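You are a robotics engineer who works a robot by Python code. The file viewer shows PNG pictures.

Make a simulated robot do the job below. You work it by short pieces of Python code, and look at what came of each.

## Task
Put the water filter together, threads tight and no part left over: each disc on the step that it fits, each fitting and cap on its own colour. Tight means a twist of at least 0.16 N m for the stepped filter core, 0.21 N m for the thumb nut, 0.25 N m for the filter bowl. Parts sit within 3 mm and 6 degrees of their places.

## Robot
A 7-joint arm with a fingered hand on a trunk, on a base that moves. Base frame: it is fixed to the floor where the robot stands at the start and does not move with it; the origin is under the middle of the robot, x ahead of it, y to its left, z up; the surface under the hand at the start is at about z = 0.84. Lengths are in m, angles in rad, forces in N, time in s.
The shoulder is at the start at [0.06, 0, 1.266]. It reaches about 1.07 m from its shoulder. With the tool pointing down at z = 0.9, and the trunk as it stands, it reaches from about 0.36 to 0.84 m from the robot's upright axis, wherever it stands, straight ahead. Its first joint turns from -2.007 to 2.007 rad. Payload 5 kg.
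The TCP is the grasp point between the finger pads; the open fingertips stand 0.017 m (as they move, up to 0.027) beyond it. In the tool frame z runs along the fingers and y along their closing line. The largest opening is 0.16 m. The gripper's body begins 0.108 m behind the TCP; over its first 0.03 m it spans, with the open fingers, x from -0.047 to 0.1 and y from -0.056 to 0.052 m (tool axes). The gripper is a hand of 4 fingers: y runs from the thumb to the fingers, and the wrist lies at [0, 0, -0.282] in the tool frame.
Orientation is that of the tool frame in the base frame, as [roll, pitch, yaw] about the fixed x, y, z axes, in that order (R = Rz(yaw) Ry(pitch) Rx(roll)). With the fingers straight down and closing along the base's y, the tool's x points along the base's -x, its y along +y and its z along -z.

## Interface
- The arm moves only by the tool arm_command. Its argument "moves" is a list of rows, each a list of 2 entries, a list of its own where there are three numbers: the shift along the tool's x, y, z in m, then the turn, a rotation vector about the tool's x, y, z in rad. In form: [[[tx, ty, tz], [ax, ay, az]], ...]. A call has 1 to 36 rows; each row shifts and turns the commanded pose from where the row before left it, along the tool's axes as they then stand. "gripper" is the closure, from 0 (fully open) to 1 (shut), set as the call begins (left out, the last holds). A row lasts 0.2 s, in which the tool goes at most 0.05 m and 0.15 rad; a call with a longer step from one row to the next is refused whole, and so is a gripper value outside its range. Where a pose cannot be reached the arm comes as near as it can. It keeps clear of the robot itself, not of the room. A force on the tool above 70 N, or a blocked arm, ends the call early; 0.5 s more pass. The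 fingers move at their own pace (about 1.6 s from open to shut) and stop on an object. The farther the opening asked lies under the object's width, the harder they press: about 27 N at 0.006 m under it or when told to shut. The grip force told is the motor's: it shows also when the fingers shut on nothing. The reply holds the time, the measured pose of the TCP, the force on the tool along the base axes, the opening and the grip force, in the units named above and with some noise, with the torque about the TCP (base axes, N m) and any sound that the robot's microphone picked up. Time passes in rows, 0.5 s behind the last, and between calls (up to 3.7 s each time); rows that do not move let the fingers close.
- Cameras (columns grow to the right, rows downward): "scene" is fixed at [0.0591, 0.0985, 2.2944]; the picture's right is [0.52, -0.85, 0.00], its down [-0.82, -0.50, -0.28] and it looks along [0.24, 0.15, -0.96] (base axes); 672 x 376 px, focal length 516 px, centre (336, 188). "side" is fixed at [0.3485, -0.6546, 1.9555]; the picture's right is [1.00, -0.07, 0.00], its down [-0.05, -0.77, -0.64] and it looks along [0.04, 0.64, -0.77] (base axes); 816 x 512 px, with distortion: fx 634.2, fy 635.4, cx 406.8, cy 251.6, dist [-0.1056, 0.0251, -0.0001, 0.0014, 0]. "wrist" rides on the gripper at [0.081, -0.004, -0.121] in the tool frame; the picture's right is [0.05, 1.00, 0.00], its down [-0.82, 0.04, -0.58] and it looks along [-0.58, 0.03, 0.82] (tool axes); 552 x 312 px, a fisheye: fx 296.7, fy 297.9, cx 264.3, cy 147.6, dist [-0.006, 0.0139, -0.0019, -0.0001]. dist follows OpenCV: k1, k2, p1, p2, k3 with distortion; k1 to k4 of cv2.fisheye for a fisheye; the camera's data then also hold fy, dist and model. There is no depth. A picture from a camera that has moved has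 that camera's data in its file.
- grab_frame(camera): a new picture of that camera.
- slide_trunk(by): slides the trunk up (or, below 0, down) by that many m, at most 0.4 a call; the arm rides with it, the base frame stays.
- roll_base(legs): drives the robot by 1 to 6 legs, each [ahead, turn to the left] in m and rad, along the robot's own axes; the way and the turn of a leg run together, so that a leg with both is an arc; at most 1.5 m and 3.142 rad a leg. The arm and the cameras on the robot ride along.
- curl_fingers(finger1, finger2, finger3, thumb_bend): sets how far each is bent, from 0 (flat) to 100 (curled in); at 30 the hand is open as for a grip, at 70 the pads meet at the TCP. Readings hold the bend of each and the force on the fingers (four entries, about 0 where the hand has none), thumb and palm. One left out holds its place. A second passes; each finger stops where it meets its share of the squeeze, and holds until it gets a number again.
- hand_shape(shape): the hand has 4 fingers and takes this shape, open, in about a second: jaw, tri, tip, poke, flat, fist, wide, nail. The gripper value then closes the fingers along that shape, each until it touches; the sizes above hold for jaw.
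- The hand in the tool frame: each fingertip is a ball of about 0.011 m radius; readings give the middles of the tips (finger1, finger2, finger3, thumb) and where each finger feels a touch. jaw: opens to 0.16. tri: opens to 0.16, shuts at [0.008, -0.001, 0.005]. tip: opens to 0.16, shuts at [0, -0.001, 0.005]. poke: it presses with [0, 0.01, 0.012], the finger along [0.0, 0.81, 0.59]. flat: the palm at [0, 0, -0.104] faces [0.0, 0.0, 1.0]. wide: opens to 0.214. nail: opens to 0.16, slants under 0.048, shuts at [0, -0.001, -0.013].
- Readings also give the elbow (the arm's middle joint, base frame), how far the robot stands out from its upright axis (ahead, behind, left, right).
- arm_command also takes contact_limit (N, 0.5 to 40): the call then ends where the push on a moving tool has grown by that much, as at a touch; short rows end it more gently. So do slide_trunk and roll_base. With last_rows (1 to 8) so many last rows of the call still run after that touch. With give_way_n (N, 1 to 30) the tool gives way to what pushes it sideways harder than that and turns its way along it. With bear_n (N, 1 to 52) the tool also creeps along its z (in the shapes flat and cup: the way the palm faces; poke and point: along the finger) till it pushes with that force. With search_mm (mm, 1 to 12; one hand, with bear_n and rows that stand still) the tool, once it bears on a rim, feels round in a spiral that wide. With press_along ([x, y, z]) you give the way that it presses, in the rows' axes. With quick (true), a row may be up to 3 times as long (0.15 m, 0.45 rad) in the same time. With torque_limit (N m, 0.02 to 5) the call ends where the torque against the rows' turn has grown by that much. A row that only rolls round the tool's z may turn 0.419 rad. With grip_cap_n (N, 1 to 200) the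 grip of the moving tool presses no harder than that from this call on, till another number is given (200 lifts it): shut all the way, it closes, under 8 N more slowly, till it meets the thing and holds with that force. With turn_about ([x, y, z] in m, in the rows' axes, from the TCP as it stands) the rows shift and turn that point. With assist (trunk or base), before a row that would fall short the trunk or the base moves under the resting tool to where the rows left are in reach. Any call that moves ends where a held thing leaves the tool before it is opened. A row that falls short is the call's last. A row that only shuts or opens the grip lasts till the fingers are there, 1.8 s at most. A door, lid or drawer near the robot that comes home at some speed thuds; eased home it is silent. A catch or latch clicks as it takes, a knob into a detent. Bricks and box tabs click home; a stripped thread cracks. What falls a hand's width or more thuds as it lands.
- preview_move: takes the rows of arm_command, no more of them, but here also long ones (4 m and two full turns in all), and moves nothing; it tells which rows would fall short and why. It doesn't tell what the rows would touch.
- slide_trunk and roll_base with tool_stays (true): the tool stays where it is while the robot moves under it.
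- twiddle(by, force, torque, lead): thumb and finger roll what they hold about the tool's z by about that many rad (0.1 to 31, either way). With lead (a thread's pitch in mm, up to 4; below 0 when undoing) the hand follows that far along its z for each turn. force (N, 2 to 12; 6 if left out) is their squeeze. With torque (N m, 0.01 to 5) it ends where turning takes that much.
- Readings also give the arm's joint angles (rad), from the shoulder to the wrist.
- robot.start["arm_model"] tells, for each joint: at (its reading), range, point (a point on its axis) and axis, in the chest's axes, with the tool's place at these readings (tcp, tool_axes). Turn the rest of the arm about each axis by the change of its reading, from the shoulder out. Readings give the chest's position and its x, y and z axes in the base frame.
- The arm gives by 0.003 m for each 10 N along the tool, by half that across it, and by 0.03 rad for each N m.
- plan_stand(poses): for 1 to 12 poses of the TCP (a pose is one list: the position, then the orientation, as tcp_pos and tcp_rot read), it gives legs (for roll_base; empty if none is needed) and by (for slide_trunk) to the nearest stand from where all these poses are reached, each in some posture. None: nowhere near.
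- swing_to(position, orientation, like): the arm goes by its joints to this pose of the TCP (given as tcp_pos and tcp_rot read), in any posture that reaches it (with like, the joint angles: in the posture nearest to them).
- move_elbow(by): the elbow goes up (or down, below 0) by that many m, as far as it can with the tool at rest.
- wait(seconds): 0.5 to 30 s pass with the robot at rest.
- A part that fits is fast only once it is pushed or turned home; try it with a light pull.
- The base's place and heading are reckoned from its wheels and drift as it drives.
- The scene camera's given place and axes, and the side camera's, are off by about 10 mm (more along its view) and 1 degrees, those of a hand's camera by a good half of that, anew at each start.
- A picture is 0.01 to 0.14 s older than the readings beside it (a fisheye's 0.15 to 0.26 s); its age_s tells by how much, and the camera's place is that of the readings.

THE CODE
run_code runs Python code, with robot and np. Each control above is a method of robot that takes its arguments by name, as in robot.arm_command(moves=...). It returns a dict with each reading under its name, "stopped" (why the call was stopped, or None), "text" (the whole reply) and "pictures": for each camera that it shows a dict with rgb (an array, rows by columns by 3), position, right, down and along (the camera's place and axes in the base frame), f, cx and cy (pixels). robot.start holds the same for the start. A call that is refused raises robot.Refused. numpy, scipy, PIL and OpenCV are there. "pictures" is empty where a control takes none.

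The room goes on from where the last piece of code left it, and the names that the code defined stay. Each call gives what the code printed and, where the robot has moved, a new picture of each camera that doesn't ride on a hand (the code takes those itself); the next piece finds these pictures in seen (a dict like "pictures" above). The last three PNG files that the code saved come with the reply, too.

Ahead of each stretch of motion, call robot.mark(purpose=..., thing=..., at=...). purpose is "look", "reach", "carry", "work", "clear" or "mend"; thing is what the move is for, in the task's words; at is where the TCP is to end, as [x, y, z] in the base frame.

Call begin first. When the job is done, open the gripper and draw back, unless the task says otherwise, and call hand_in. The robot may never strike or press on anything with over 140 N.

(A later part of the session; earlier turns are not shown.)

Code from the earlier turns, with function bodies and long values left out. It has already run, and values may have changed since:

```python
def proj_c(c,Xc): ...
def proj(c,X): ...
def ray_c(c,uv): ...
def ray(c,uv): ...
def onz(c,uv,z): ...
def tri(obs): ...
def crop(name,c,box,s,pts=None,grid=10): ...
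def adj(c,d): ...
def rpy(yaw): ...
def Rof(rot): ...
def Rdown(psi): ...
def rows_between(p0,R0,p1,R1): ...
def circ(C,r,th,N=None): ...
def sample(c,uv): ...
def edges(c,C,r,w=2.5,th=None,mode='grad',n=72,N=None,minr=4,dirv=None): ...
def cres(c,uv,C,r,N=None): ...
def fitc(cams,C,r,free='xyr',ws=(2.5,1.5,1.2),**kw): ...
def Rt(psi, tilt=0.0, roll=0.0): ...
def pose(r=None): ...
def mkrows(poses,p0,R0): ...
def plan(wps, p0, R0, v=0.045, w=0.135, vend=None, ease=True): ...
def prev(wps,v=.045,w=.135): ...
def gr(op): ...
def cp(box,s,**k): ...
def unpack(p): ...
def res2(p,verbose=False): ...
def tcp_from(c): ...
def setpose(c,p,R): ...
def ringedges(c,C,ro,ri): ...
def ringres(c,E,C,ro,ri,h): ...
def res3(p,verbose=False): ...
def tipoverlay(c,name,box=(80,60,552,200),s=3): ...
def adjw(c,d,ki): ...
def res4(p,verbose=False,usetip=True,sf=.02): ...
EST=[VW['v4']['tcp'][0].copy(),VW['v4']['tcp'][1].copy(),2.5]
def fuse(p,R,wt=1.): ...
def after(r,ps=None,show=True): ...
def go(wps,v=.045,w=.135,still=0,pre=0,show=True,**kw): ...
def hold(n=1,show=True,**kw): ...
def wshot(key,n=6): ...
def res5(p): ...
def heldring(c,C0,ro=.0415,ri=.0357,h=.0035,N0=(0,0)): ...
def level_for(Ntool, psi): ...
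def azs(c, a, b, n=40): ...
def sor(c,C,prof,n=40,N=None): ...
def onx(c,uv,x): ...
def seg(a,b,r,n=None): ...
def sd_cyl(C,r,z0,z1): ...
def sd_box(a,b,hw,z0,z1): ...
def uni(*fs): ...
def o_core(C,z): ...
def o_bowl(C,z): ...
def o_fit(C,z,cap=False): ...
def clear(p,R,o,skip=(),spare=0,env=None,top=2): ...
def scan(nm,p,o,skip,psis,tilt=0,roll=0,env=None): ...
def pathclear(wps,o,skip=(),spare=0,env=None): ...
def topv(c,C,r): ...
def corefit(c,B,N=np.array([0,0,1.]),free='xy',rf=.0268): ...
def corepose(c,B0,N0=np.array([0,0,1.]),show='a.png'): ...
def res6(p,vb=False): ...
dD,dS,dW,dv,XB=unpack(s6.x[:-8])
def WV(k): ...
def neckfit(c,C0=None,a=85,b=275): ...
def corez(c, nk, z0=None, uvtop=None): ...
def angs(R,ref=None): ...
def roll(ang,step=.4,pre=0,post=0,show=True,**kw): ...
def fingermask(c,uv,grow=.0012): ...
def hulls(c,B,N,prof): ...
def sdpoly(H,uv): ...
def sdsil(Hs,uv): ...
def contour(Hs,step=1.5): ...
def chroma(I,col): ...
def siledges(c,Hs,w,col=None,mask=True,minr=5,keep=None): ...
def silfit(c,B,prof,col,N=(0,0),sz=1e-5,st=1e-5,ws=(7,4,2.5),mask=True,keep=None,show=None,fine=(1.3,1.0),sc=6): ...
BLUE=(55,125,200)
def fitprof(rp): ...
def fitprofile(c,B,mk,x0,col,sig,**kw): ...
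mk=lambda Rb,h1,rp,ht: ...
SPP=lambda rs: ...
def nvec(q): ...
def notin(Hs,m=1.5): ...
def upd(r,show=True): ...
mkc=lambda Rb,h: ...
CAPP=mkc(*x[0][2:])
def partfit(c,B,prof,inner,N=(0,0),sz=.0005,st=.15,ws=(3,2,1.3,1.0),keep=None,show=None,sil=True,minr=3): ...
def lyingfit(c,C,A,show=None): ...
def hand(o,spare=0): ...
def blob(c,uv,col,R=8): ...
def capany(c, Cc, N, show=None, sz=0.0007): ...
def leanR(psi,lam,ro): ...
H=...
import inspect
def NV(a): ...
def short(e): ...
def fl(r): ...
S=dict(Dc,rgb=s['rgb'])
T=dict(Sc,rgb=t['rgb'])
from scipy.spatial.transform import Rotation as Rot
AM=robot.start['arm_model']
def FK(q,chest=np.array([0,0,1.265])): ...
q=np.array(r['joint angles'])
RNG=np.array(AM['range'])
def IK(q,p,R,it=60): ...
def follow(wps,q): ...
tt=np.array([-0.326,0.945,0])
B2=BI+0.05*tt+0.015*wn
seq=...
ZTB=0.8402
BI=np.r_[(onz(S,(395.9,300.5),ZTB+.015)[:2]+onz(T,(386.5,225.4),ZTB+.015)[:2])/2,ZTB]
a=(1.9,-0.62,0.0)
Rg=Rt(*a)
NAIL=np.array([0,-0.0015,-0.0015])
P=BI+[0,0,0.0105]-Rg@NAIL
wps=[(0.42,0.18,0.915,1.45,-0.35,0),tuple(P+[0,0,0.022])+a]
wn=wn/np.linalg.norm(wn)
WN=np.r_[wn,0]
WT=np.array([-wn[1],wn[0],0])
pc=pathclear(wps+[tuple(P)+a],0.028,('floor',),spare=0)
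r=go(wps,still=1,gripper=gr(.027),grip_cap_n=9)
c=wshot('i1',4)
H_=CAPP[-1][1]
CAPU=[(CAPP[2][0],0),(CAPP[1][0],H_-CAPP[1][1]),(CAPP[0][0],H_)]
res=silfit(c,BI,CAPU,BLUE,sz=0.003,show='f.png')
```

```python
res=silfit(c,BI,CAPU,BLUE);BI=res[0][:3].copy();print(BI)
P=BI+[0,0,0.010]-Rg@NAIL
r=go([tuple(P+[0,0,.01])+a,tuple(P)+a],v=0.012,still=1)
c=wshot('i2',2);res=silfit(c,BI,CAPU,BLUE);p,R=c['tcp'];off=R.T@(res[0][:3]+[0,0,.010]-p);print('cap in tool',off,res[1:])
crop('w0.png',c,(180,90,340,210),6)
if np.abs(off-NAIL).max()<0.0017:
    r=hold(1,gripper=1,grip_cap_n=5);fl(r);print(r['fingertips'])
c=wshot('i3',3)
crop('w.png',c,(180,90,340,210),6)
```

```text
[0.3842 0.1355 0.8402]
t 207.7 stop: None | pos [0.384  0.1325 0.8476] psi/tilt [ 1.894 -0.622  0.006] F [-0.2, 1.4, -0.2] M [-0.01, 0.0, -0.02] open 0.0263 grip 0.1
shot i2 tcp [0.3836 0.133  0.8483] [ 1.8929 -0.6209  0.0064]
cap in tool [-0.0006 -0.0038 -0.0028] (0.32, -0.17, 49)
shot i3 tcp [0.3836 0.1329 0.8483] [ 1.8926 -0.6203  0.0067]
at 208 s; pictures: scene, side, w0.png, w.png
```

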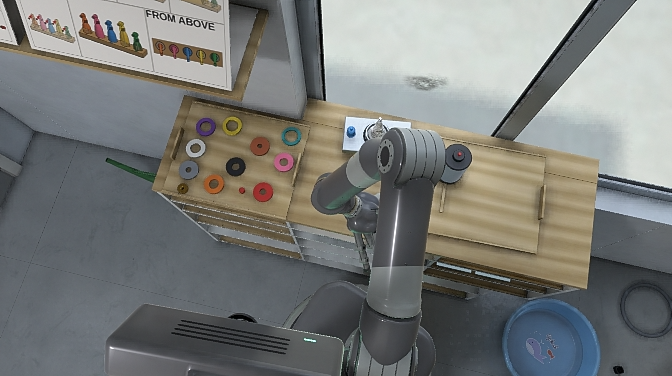

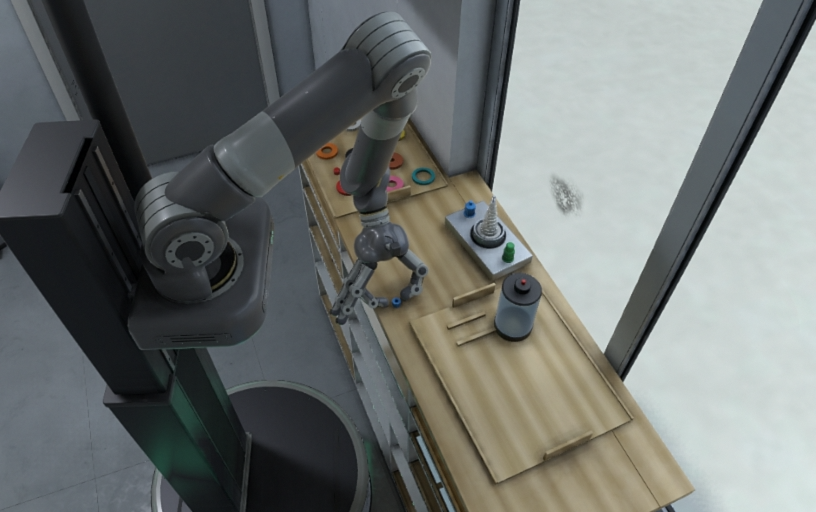

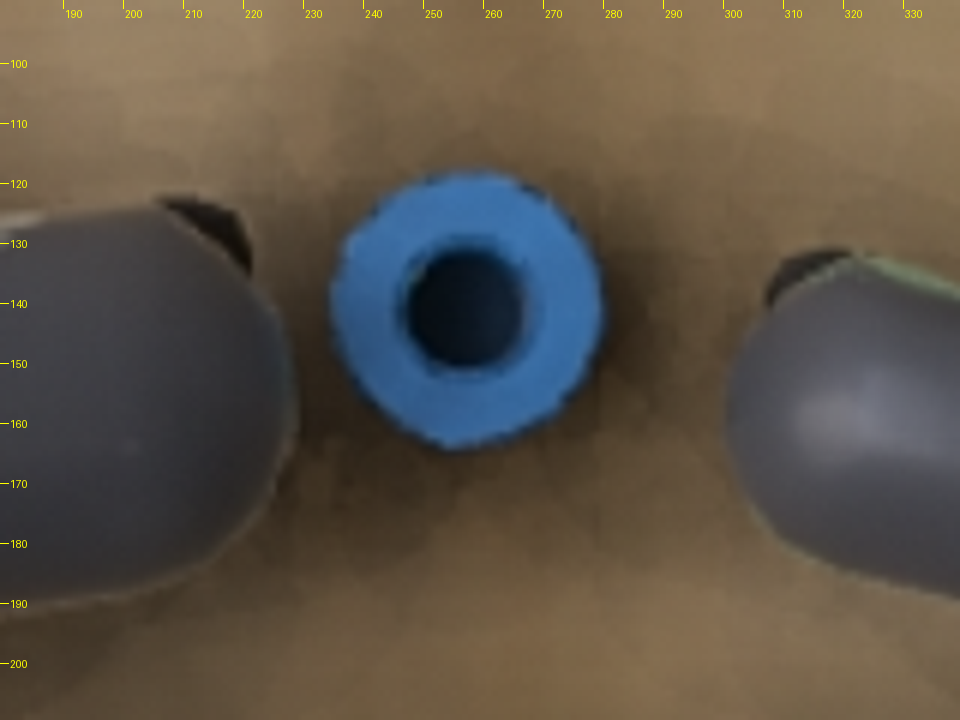

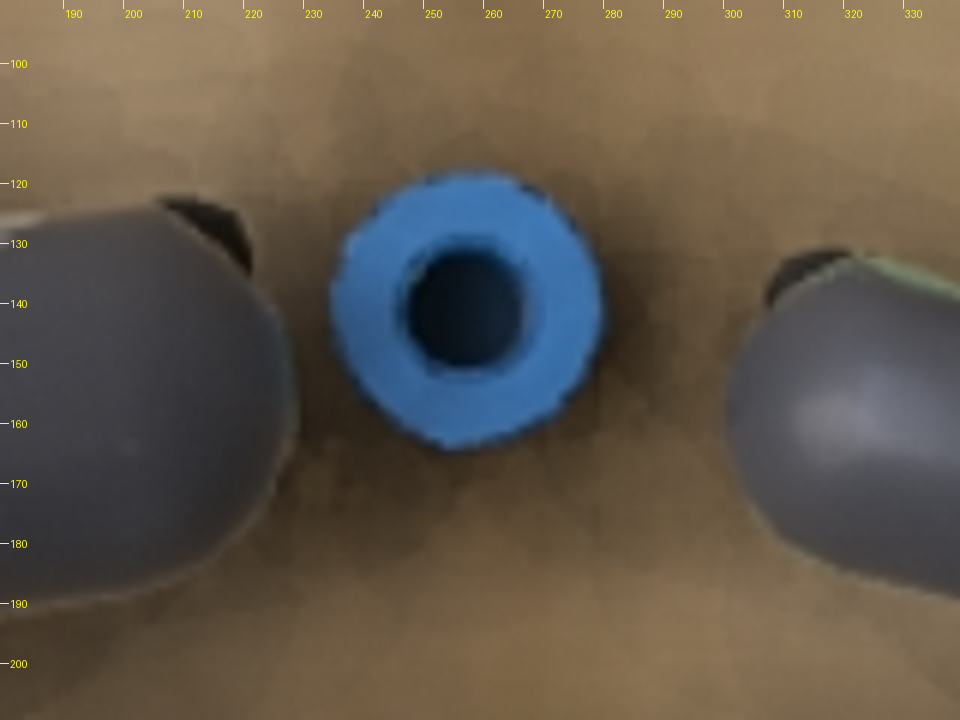

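```python
p,R=c['tcp'];print(R.T@(np.array(c['position'])-p),c['f'],c['position'],dW)
for k in ['i1','i2','i3']:
    cc=WV(k);x=silfit(cc,BI,CAPU,BLUE,sz=0.01);print(k,x,cc['position'][2])
print(onz(S,(395.9,300.5),0.853),onz(S,(395.9,300.5),0.857))
```

```text
[ 0.0696 -0.0065 -0.1045] 296.7 [0.3878 0.1387 0.9738] [-0.003  -0.0003  0.02   -0.0056  0.0169 -0.0035]
i1 (array([0.3843, 0.1352, 0.8356, 0.    , 0.    ]), 0.18, -0.02, 74) 0.9973135901562462
i2 (array([ 0.3866,  0.1355,  0.8349,  0.    , -0.    ]), 0.33, -0.01, 85) 0.9738056154663464
i3 (array([ 0.3866,  0.1354,  0.8351,  0.    , -0.    ]), 0.34, -0.04, 84) 0.9738323885787254
[0.3862 0.1371 0.853 ] [0.386  0.1343 0.857 ]
at 208 s; pictures: none, as the robot has not moved
```

```python
r=after(robot.arm_command(moves=[[[0,-0.0022,-0.0004],[0,0,0]]]+[[[0,0,0],[0,0,0]]]*9,gripper=1,grip_cap_n=5));fl(r);print(r['fingertips'])
c=wshot('i4',3)
crop('w.png',c,(180,90,340,210),6)
```

```text
t 210.0 stop: None | pos [0.3866 0.1345 0.8493] psi/tilt [ 1.893 -0.621  0.006] F [0.6, -0.3, 1.3] M [0.0, 0.04, 0.03] open 0.0097 grip 5.0
['mean force: [0.09, -0.06, 0.43]', 'bend: [22.0, 73.0, 22.0, 58.0]', 'finger forces: [0.0, 4.0, 0.1, 0.1, 3.9, 0.0]', 'touch: [-, [0.0017, 0.0067, -0.0044], -, [0.0018, -0.0098, -0.0065]]']
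[[0.0298, 0.1006, 0.0022], [0.0005, 0.0153, -0.0125], [-0.0302, 0.1012, 0.0025], [-0.0001, -0.0195, -0.0146]]
shot i4 tcp [0.3857 0.1348 0.8487] [ 1.8934 -0.6201  0.0056]
at 210 s; pictures: scene, side, w.png
```

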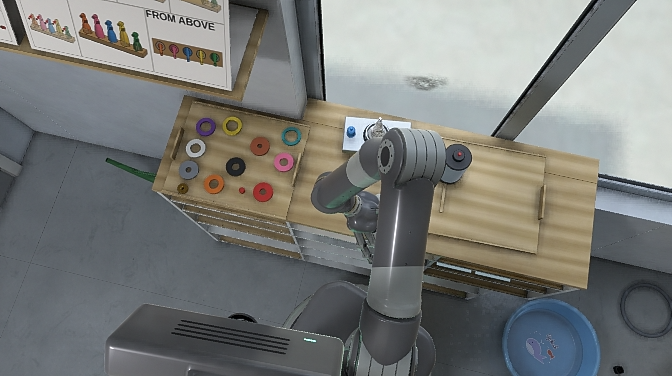

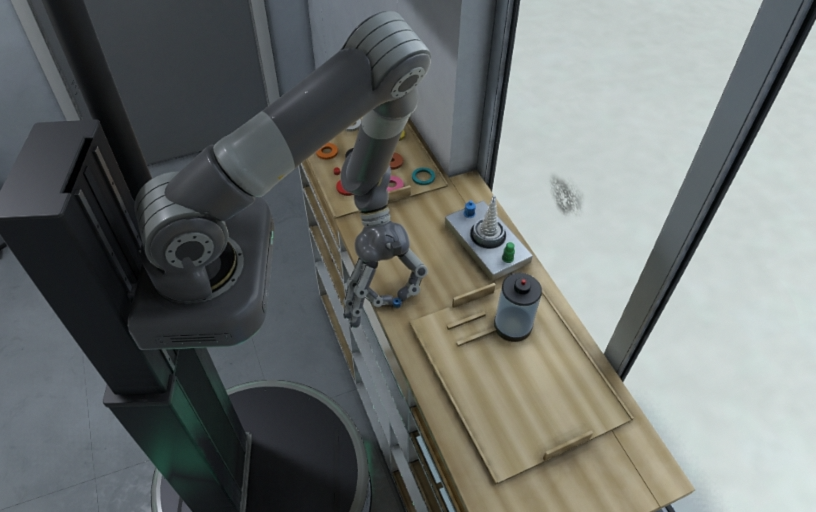

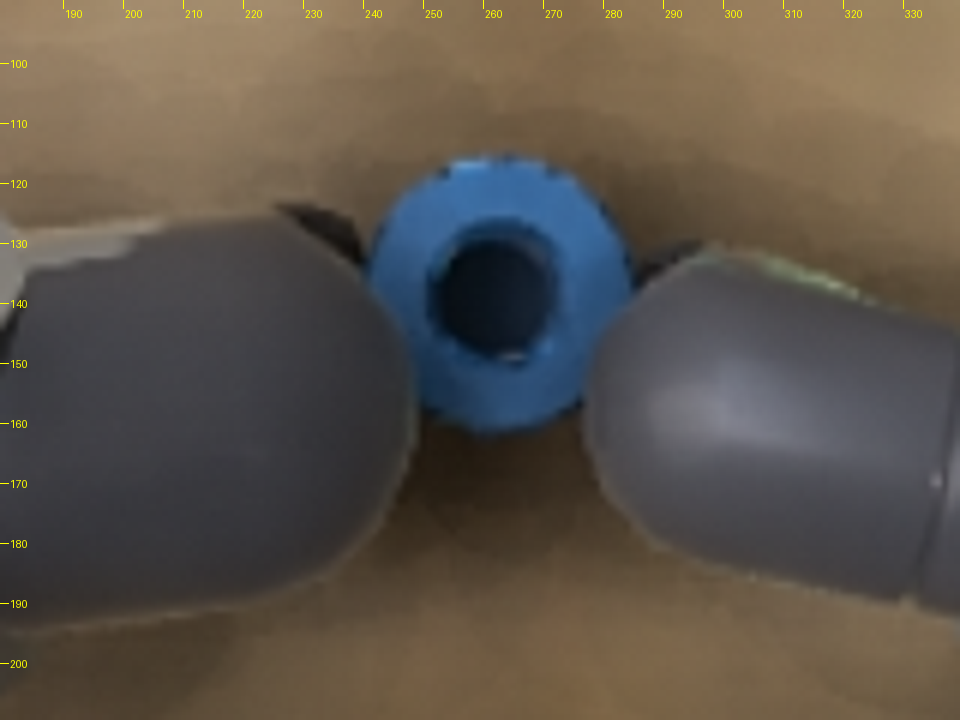

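```python
p,R=c['tcp']
C0=np.r_[onz(c,(262,138.3),ZTB+.0145)[:2],ZTB+0.007];Ct=R.T@(C0-p);print(C0,Ct)
C1=C0+0.045*WT+0.016*WN
def arc(Ca,Cb,ta,tb,za,n=6,psi=1.9,Ct=Ct):
    out=[]
    for s in np.linspace(0,1,n+1)[1:]:
        t=ta+(tb-ta)*s;C=Ca+(Cb-Ca)*s;C=np.r_[C[:2],np.interp(s,[0,.2,.8,1],za)]
        out.append(tuple(C-Rt(psi,t,0)@Ct)+(psi,t,0.0))
    return out
wps=arc(C0,C1,-0.62,0.66,[C0[2],ZTB+.0155,ZTB+.0155,ZTB+.0115],n=5)
print(pathclear(wps,0.01,('floor',),spare=1))
print(clear(np.array(wps[-1][:3]),Rt(*wps[-1][3:]),0.026,(),0,None,6))
prev(wps,w=0.1)
```

```text
[0.3874 0.1358 0.8472] [-0.0012 -0.0019  0.001 ]
((48.9, 'th', 'RH'), array([0.387, 0.181, 0.852]))
[(-14.8, 'f1', 'floor'), (4.0, 'f2', 'floor'), (5.2, 'th', 'floor'), (21.9, 'f3', 'floor'), (31.8, 'cam', 'floor'), (47.4, 'th', 'RH')]
14 every row is in reach
at 210 s; pictures: scene, side
```

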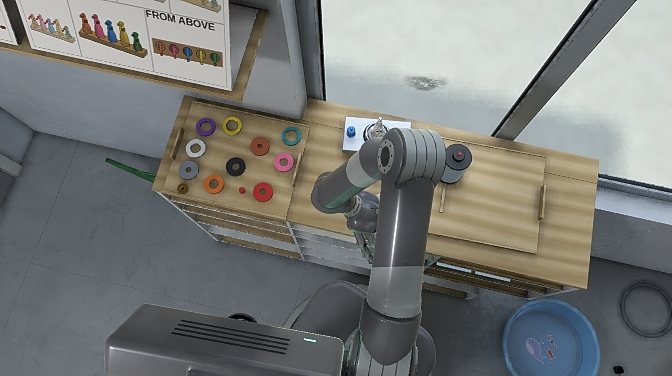

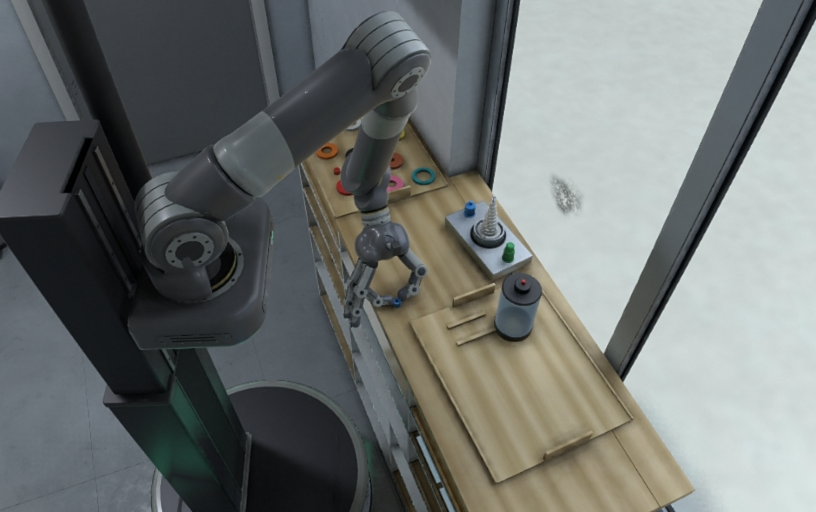

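```python
robot.mark(purpose='mend',thing='blue cap',at=[float(v) for v in wps[-1][:3]])
r=go(wps,w=0.1,still=1);fl(r);print(r['joint angles'],r['elbow'])
c=wshot('i5',3)
crop('w.png',c,(180,90,340,210),6)
```

```text
t 213.4 stop: None | pos [0.3866 0.1807 0.8522] psi/tilt [1.903 0.659 0.002] F [0.2, 0.6, -0.4] M [-0.02, 0.0, 0.01] open 0.0088 grip 4.7
['bend: [23.0, 73.0, 23.0, 58.0]', 'finger forces: [0.0, 4.4, 0.1, 0.1, 4.1, 0.0]', 'touch: [-, [0.0019, 0.0072, -0.0031], -, [0.0038, -0.0097, -0.0029]]']
[0.899, 1.415, 0.942, 2.189, 2.213, -0.6, 0.569] [0.3261, -0.2838, 1.3054]
shot i5 tcp [0.3861 0.1815 0.852 ] [1.9021 0.6598 0.0022]
at 213 s; pictures: scene, side, w.png
```

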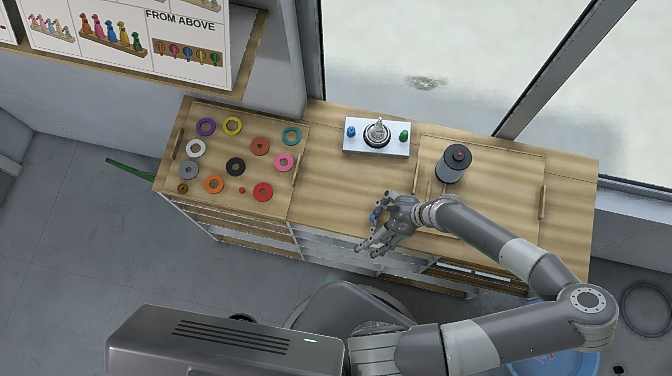

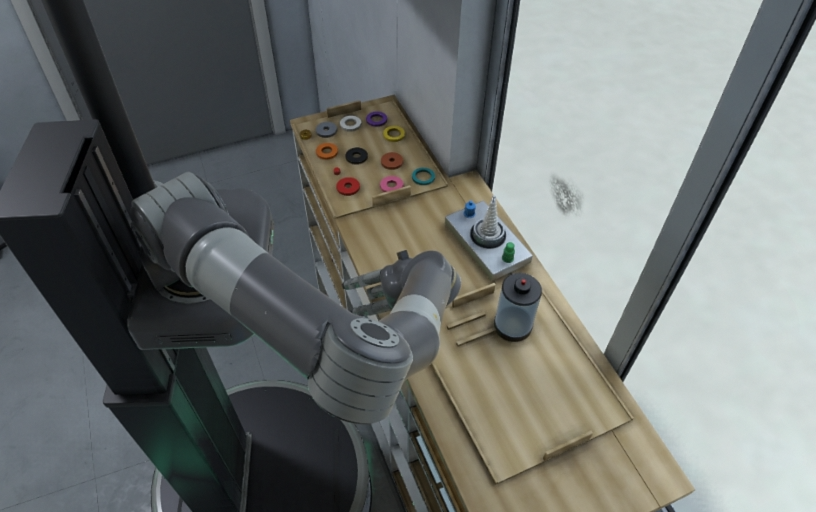

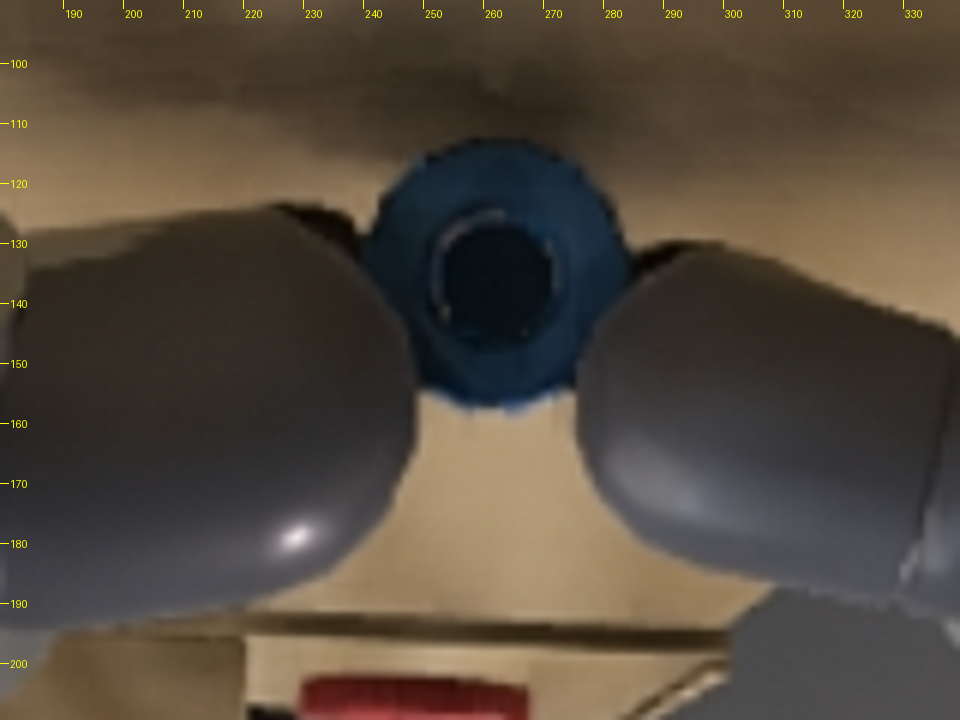

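```python
r=hold(1,gripper=gr(.028),grip_cap_n=9);fl(r)
c=wshot('i6',3)
crop('w.png',c,(180,90,340,210),6)
```

```text
t 215.0 stop: None | pos [0.3867 0.1806 0.8521] psi/tilt [1.902 0.659 0.002] F [-0.2, 1.3, 1.2] M [0.02, -0.01, 0.03] open 0.0275 grip 0.0
['mean force: [0.15, -0.23, 0.23]', 'bend: [1.0, 68.0, 1.0, 53.0]', 'finger forces: [0.0, 0.0, 0.0, 0.1, 0.0, 0.0]']
shot i6 tcp [0.3861 0.1814 0.852 ] [1.9013 0.6594 0.0022]
at 215 s; pictures: scene, side, w.png
```

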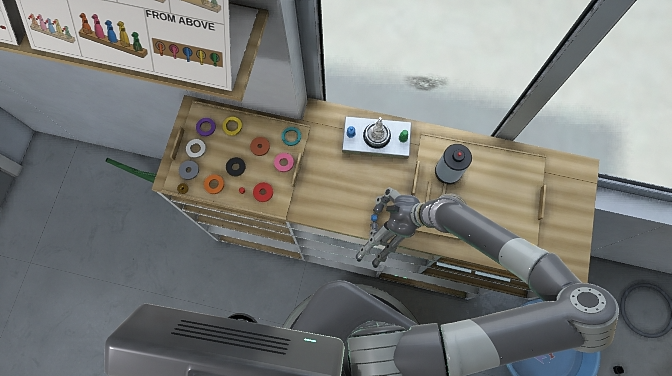

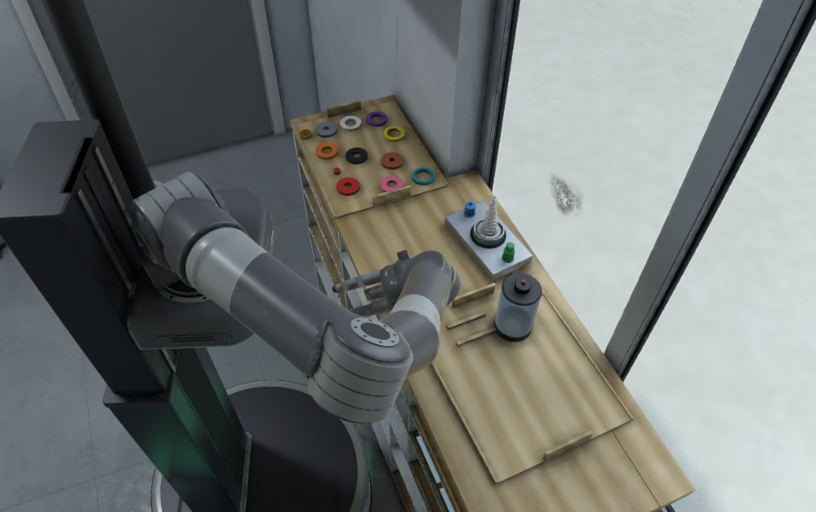

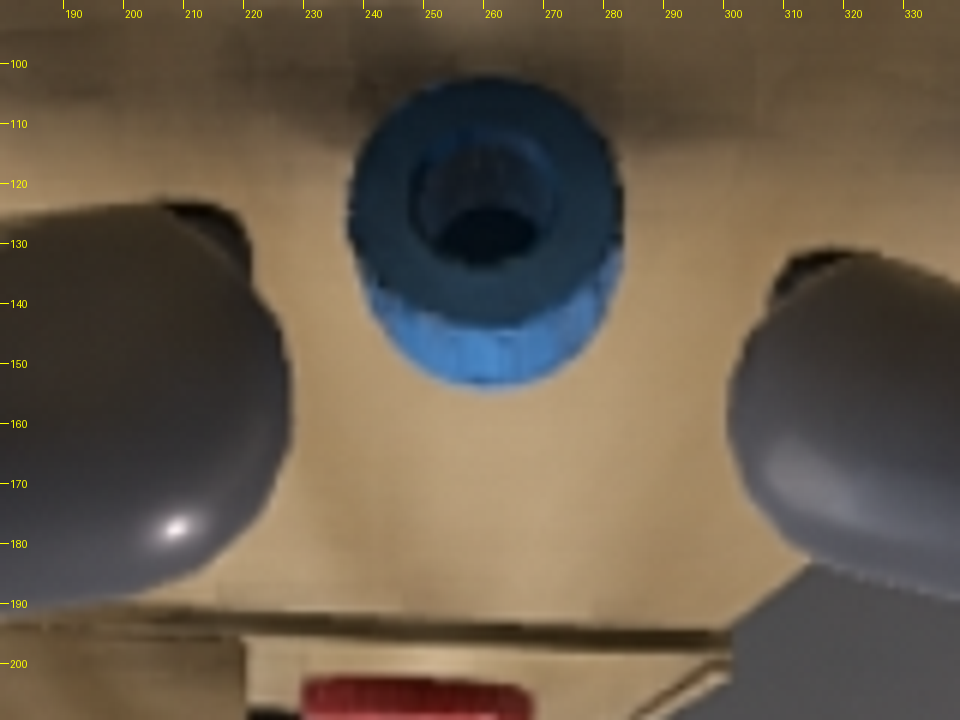

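```python
d_=ray(c,(260.3,122.8));d_=np.ravel(d_[-1]) if isinstance(d_,tuple) else np.ravel(d_)
o_=np.array(c['position']);dist=296.7*0.0184/45.5
E0=o_+d_/np.linalg.norm(d_)*dist;print('hole end centre',E0)
G=E0+0.009*WT;G[2]=E0[2]-0.0012
a=(1.9,-1.0,0.0);Rg=Rt(*a);P=G-Rg@NAIL
wps=[(0.3861,0.182,0.862,1.9,0.45,0),(P[0],P[1]+0.002,0.866,1.9,-0.3,0),(P[0],P[1],P[2]+0.008)+a]
print(P,pathclear(wps,0.028,('floor',)))
robot.mark(purpose='mend',thing='blue cap',at=[float(v) for v in P])
r=go(wps,w=0.125,still=1);print(r['joint angles'],r['elbow'])
c=wshot('i7',4)
crop('w.png',c,(180,90,340,210),6)
```

```text
hole end centre [0.3912 0.1753 0.8482]
[0.3872 0.1822 0.8462] ((49.9, 'th', 'RH'), array([0.386, 0.182, 0.854]))
t 218.7 stop: None | pos [0.3885 0.1812 0.8556] psi/tilt [ 1.906 -1.001 -0.004] F [-0.3, -0.6, 0.0] M [0.02, 0.0, 0.0] open 0.0275 grip 0.0
[-0.744, 1.194, 0.304, 1.81, 2.541, -1.573, 2.04] [0.3246, 0.2578, 1.3768]
shot i7 tcp [0.3875 0.182  0.8548] [ 1.9042 -1.0002 -0.0035]
at 219 s; pictures: scene, side, w.png
```

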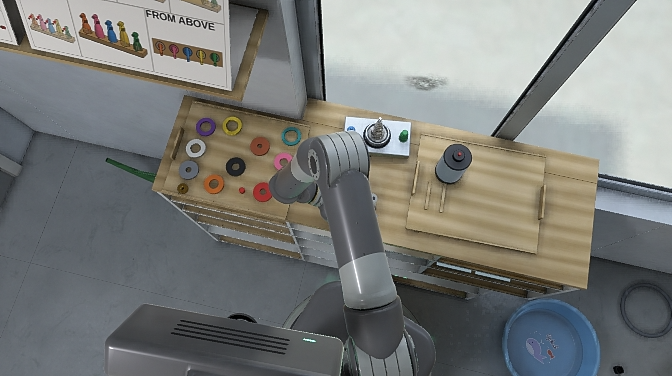

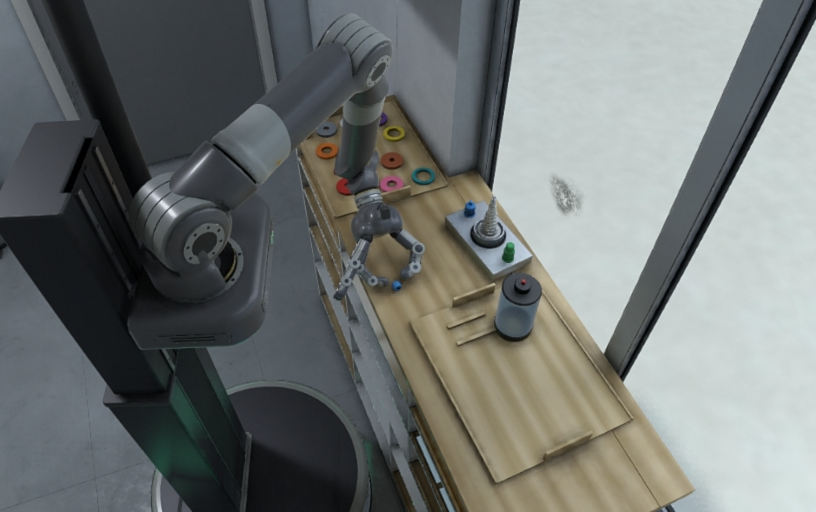

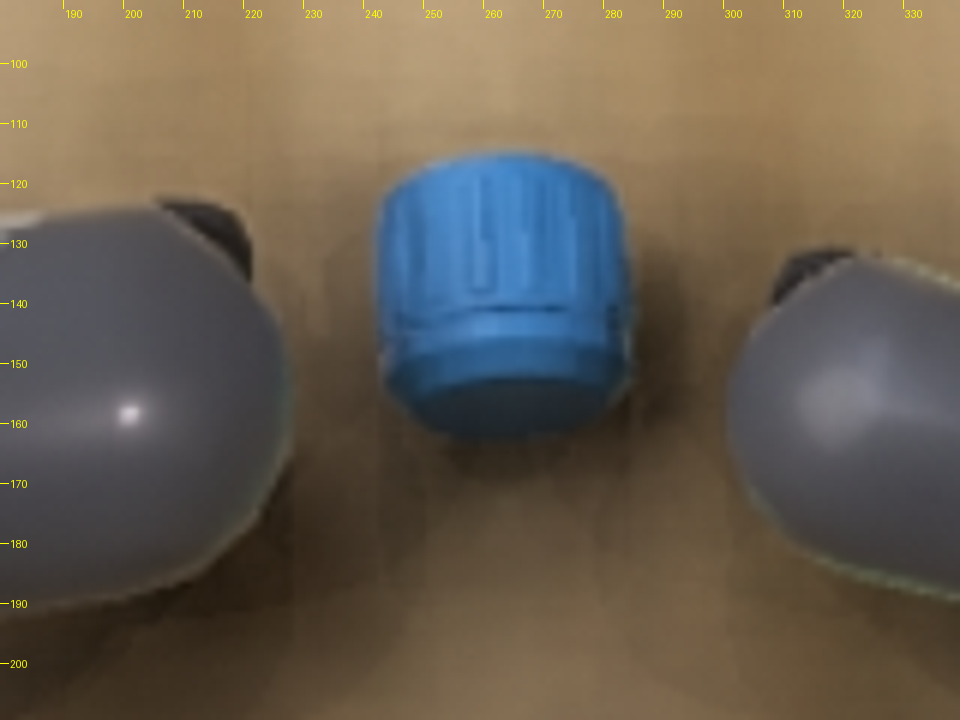

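```python
ZTB=0.8392
Cc=E0+0.0075*WT;Cc[2]=0.8483
x=lyingfit(c,Cc,WT,show='f.png');print(x)
```

```text
Traceback (most recent call last):
  File "code119", line 3, in <module>
    x=lyingfit(c,Cc,WT,show='f.png');print(x)
  File "code69", line 10, in lyingfit
    s=least_squares(f,x,lambda y:np.array([(f(y+.03*e)-f(y))/.03 for e in np.eye(3)]).T,loss='cauchy',f_scale=max(.4,w/4),max_nfev=15);x=s.x
  File "code69", line 10, in <lambda>
    s=least_squares(f,x,lambda y:np.array([(f(y+.03*e)-f(y))/.03 for e in np.eye(3)]).T,loss='cauchy',f_scale=max(.4,w/4),max_nfev=15);x=s.x
                                              ~^~~~~~
ValueError: operands could not be broadcast together with shapes (5,) (3,)
at 219 s; pictures: none, as the robot has not moved
```

```python
from scipy.optimize import least_squares
def fitlying(c,B,az,col,show=None):
    x0=np.array([B[0],B[1],az]);z=B[2]
    def mod(x): return hulls(c,np.array([x[0],x[1],z]),np.array([np.cos(x[2]),np.sin(x[2]),0.]),CAPP)
    x=x0.copy()
    for w in (4,2.5,1.5,1.2):
        E=siledges(c,mod(x),w,col if w>2 else None,True)
        f=lambda y:sdsil(mod(x0+y*[1e-3,1e-3,.05]),E)
        s=least_squares(f,(x-x0)/[1e-3,1e-3,.05],lambda y:np.array([(f(y+.03*e)-f(y))/.03 for e in np.eye(3)]).T,loss='cauchy',f_scale=.5,max_nfev=15)
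        x=x0+s.x*[1e-3,1e-3,.05]
    return x,np.std(s.fun),len(E),E
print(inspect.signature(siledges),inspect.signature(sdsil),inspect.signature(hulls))
x,sd,n,E=fitlying(c,np.r_[E0[:2],0.8483],1.9,BLUE);print(x,sd,n)
p,R=c['tcp'];A=np.array([np.cos(x[2]),np.sin(x[2]),0]);G=np.r_[x[:2],0.8483]+0.0088*A+[0,0,-0.0015]
print(R.T@(G-p),G)
```

```text
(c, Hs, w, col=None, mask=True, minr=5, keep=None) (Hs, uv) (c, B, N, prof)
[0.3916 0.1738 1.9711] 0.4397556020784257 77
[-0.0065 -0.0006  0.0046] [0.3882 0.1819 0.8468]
at 219 s; pictures: none, as the robot has not moved
```

```python
a=(1.94,-1.0,0.0);Rg=Rt(*a);P=G-Rg@NAIL
r=go([tuple(P)+a],v=0.006,still=1);fl(r)
c=wshot('i8',2);x,sd,n,E=fitlying(c,np.r_[x[:2],0.8483],x[2],BLUE);p,R=c['tcp']
A=np.array([np.cos(x[2]),np.sin(x[2]),0]);G=np.r_[x[:2],0.8483]+0.0088*A+[0,0,-0.0015];off=R.T@(G-p)-NAIL;print(x,sd,n,off)
crop('w0.png',c,(180,90,340,210),6)
if np.abs(off).max()<0.003 and max(r['finger forces'])<0.6:
    r=after(robot.arm_command(moves=[[list(off),[0,0,0]]]+[[[0,0,0],[0,0,0]]]*9,gripper=1,grip_cap_n=5));fl(r)
c=wshot('i9',3)
crop('w.png',c,(180,90,340,210),6)
```

```text
t 219.6 stop: None | pos [0.3872 0.1809 0.8454] psi/tilt [ 1.936 -1.002 -0.003] F [0.2, -0.9, 1.0] M [-0.02, -0.05, -0.06] open 0.0277 grip 0.1
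['bend: [1.0, 68.0, 2.0, 53.0]', 'finger forces: [0.0, 0.0, 0.0, 0.0, 1.7, 0.0]', 'touch: [-, -, -, [-0.008, -0.0172, -0.002]]']
shot i8 tcp [0.3869 0.1809 0.8457] [ 1.9352 -1.0013 -0.002 ]
[0.3915 0.1744 1.9709] 0.46424475104030893 85 [ 0.0003 -0.0002 -0.0001]
shot i9 tcp [0.3868 0.181  0.8457] [ 1.935  -1.0009 -0.0017]
at 220 s; pictures: scene, side, w0.png, w.png
```

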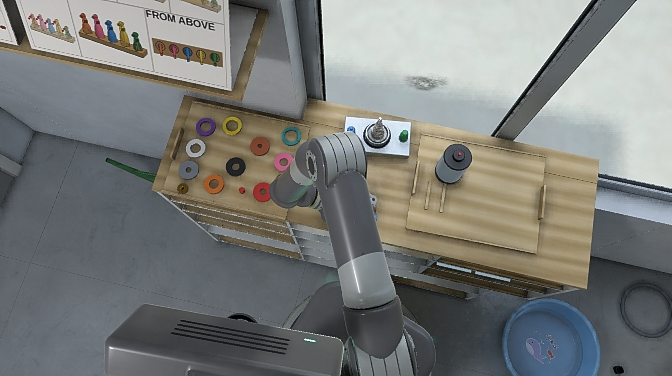

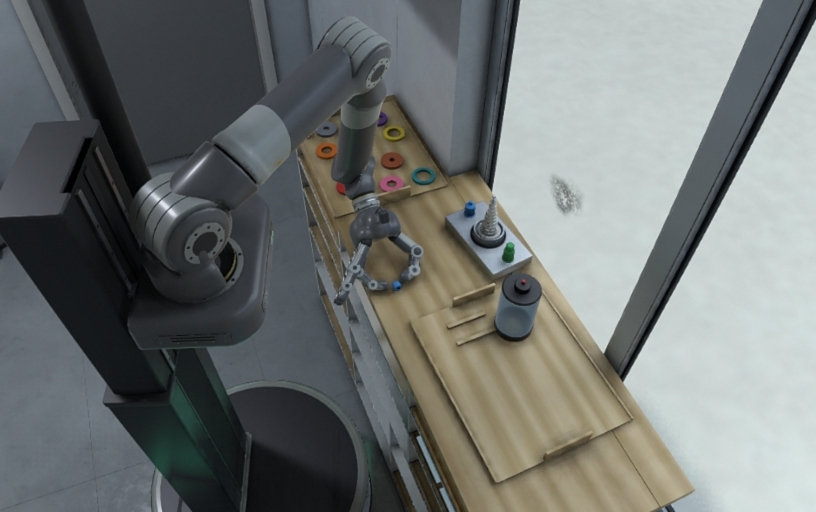

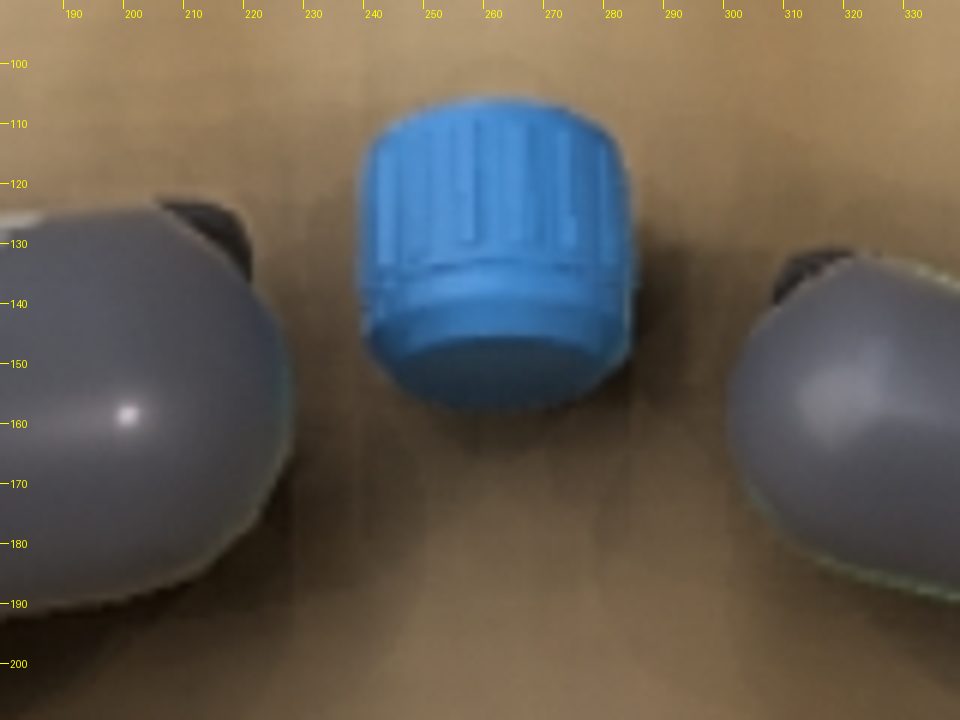

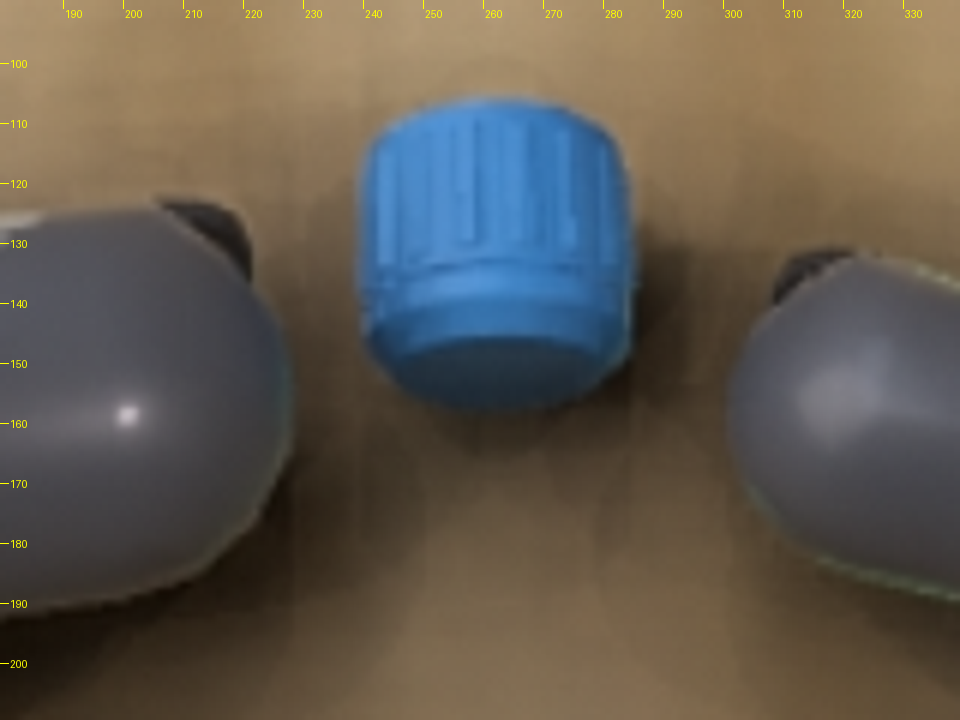

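```python
ZTB=0.840
up=R.T@np.array([0,0,0.0009])
r=after(robot.arm_command(moves=[[list(up+[0,-0.0002,0.0004]),[0,0,0]]]+[[[0,0,0],[0,0,0]]]*9,gripper=1,grip_cap_n=5));fl(r);print(r['fingertips'])
c=wshot('i9',3)
crop('w.png',c,(180,90,340,210),6)
```

```text
t 222.6 stop: None | pos [0.3878 0.1797 0.846 ] psi/tilt [ 1.94  -1.001 -0.006] F [0.5, 0.2, 1.1] M [-0.03, 0.0, 0.01] open 0.0092 grip 3.1
['mean force: [0.06, 0.08, -0.01]', 'bend: [14.0, 73.0, 10.0, 57.0]', 'finger forces: [0.1, 2.3, 0.0, 0.0, 2.4, 0.0]', 'touch: [-, [0.0007, 0.0067, -0.0012], -, [0.0033, -0.0113, -0.0017]]']
[[0.0301, 0.1112, -0.0049], [0.0006, 0.014, -0.0117], [-0.03, 0.1143, -0.006], [0.0002, -0.0194, -0.0133]]
shot i9 tcp [0.3878 0.1805 0.8454] [ 1.9383 -0.9999 -0.0039]
at 223 s; pictures: scene, side, w.png
```

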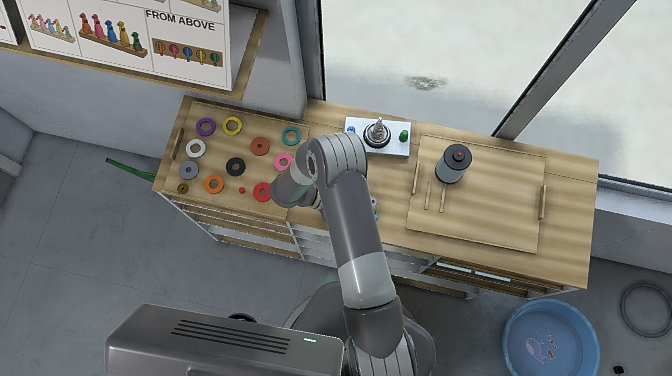

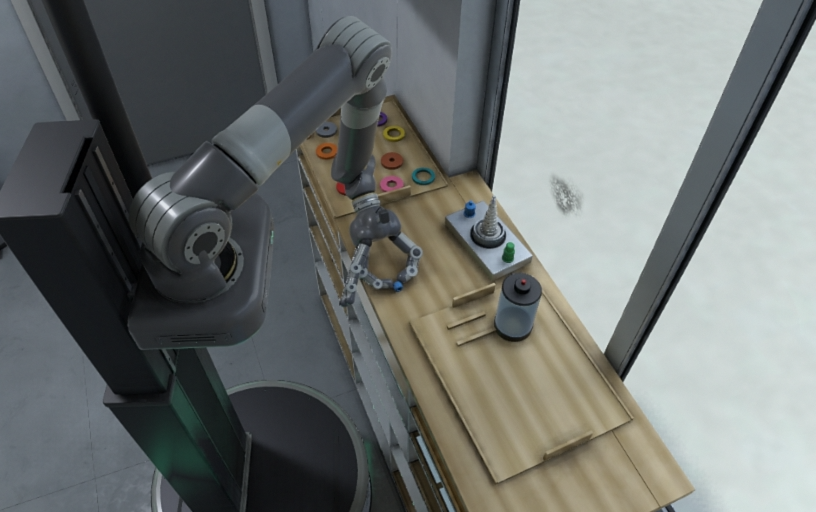

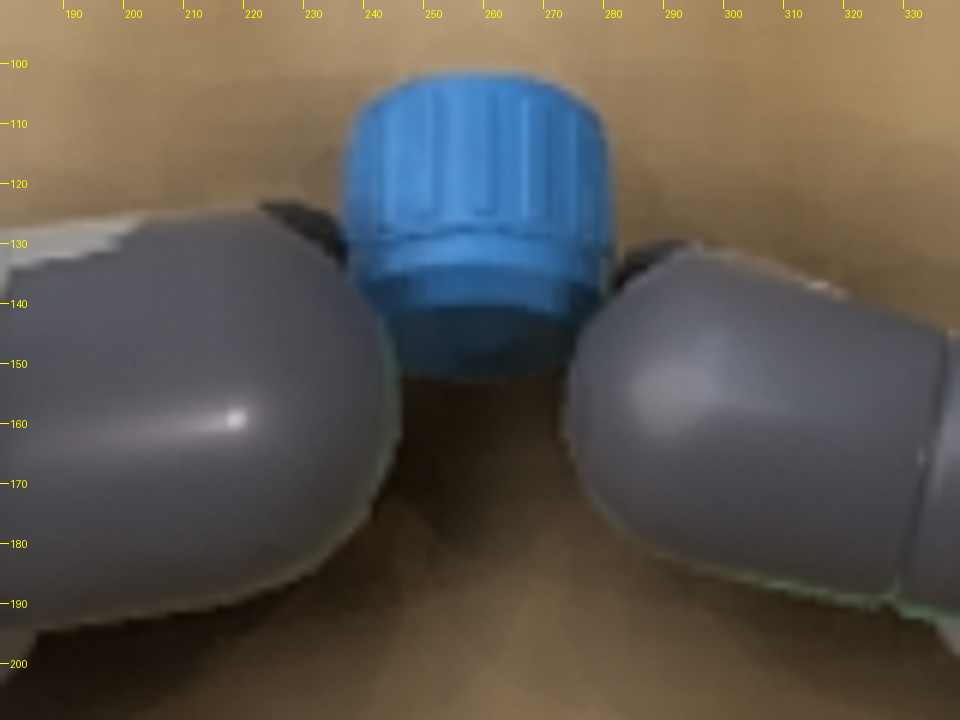

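```python
x,sd,n,E=fitlying(c,np.r_[x[:2]-0.002*WT[:2],0.8483],x[2],BLUE);p,R=c['tcp'];print(x,sd,n)
A=np.array([np.cos(x[2]),np.sin(x[2]),0]);C0=np.r_[x[:2],0.8485]+0.0075*A;Ct=R.T@(C0-p);At=R.T@A;print(Ct,At)
C1=C0+0.003*WN
wps=arc(C0,C1,-1.0,0.33,[C0[2],ZTB+.0165,ZTB+.0155,ZTB+.0108],n=5,psi=1.94,Ct=Ct)
print(Rt(*wps[-1][3:])@At)
robot.mark(purpose='mend',thing='blue cap',at=[float(v) for v in wps[-1][:3]])
r=go(wps,w=0.1,still=1);fl(r);print(r['joint angles'])
c=wshot('i10',3)
crop('w.png',c,(180,80,340,200),6)
```

```text
[0.3946 0.1721 1.9782] 0.3846827544779101 63
[ 0.0041 -0.0031  0.0006] [-0.54    0.0432 -0.8406]
[-0.1264  0.2068  0.9702]
t 226.3 stop: None | pos [0.3898 0.1801 0.8537] psi/tilt [ 1.947  0.329 -0.002] F [0.2, 0.4, 0.2] M [0.01, 0.02, 0.01] open 0.0083 grip 3.2
['bend: [15.0, 73.0, 15.0, 58.0]', 'finger forces: [0.0, 3.3, 0.0, 0.1, 3.1, 0.1]', 'touch: [-, [0.0013, 0.0069, -0.0014], -, [0.0033, -0.0108, -0.0013]]']
[0.508, 1.077, 0.791, 2.26, 1.962, -0.45, 1.026]
shot i10 tcp [0.3897 0.1814 0.853 ] [ 1.9452  0.3284 -0.002 ]
at 226 s; pictures: scene, side, w.png
```

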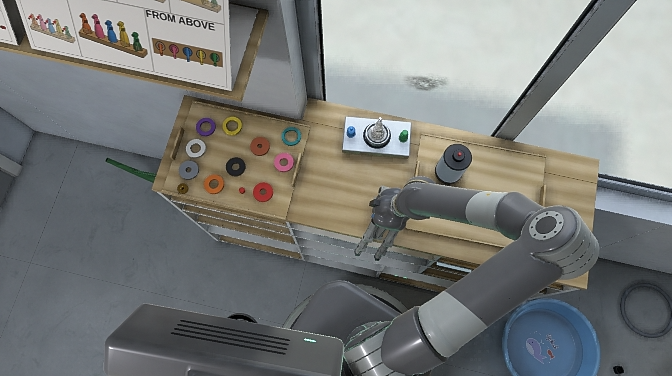

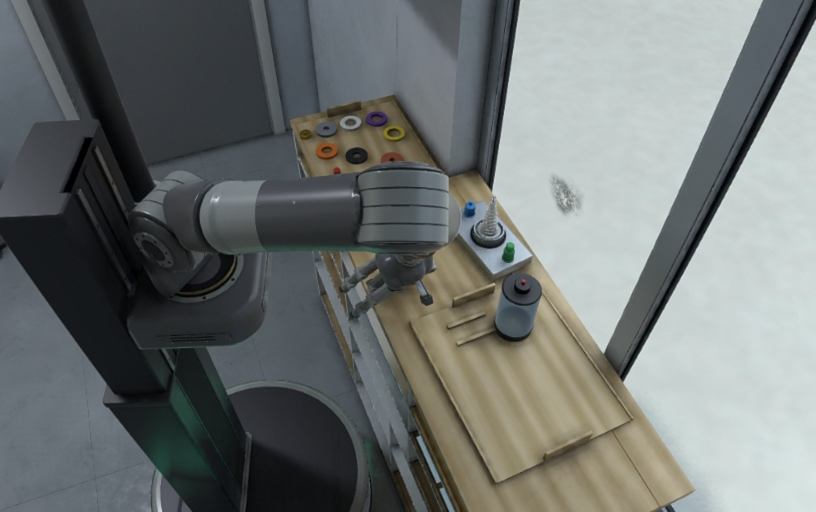

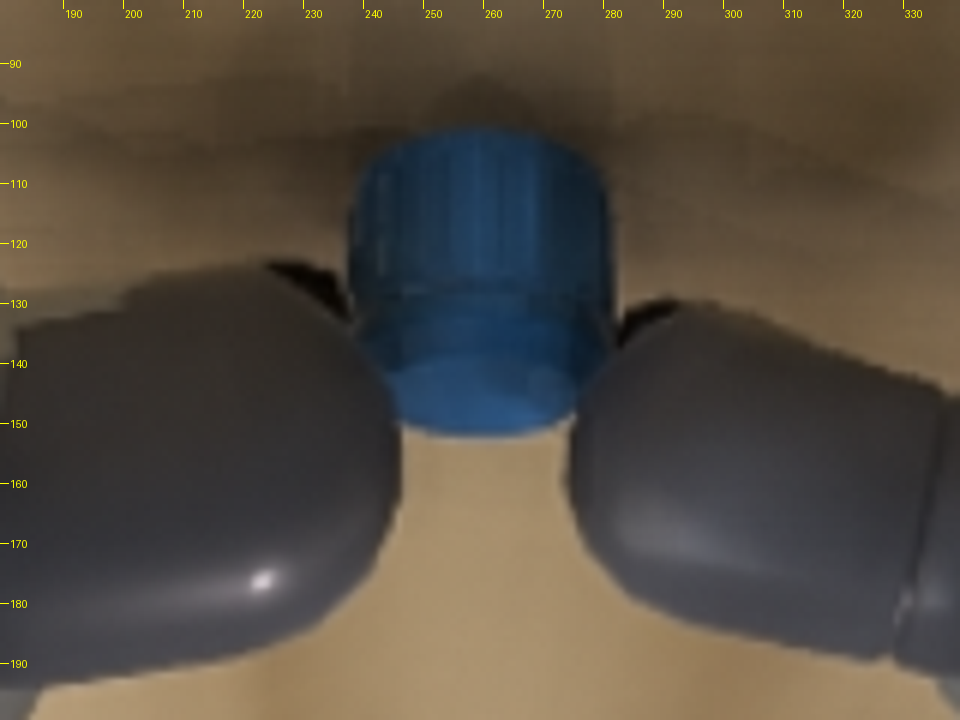

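```python
r=hold(1,gripper=gr(.027),grip_cap_n=9);fl(r)
c=wshot('i11',3);p,R=c['tcp']
B0=np.r_[(p+R@Ct)[:2],ZTB]
res=silfit(c,B0,CAPP,BLUE,show='f.png');print(res)
crop('w.png',c,(180,80,340,200),6)
```

```text
t 227.7 stop: None | pos [0.3898 0.1802 0.8536] psi/tilt [ 1.947  0.329 -0.002] F [-1.3, -0.5, -0.7] M [0.0, -0.02, -0.02] open 0.0266 grip 0.0
['mean force: [-0.19, -0.07, -0.16]', 'bend: [2.0, 68.0, 2.0, 54.0]', 'finger forces: [0.1, 0.0, 0.0, 0.0, 0.0, 0.1]']
shot i11 tcp [0.3895 0.1812 0.853 ] [ 1.9452  0.3283 -0.002 ]
(array([ 0.3936,  0.1782,  0.84  ,  0.    , -0.    ]), 0.29, 0.16, 84)
at 228 s; pictures: scene, side, f.png, w.png
```

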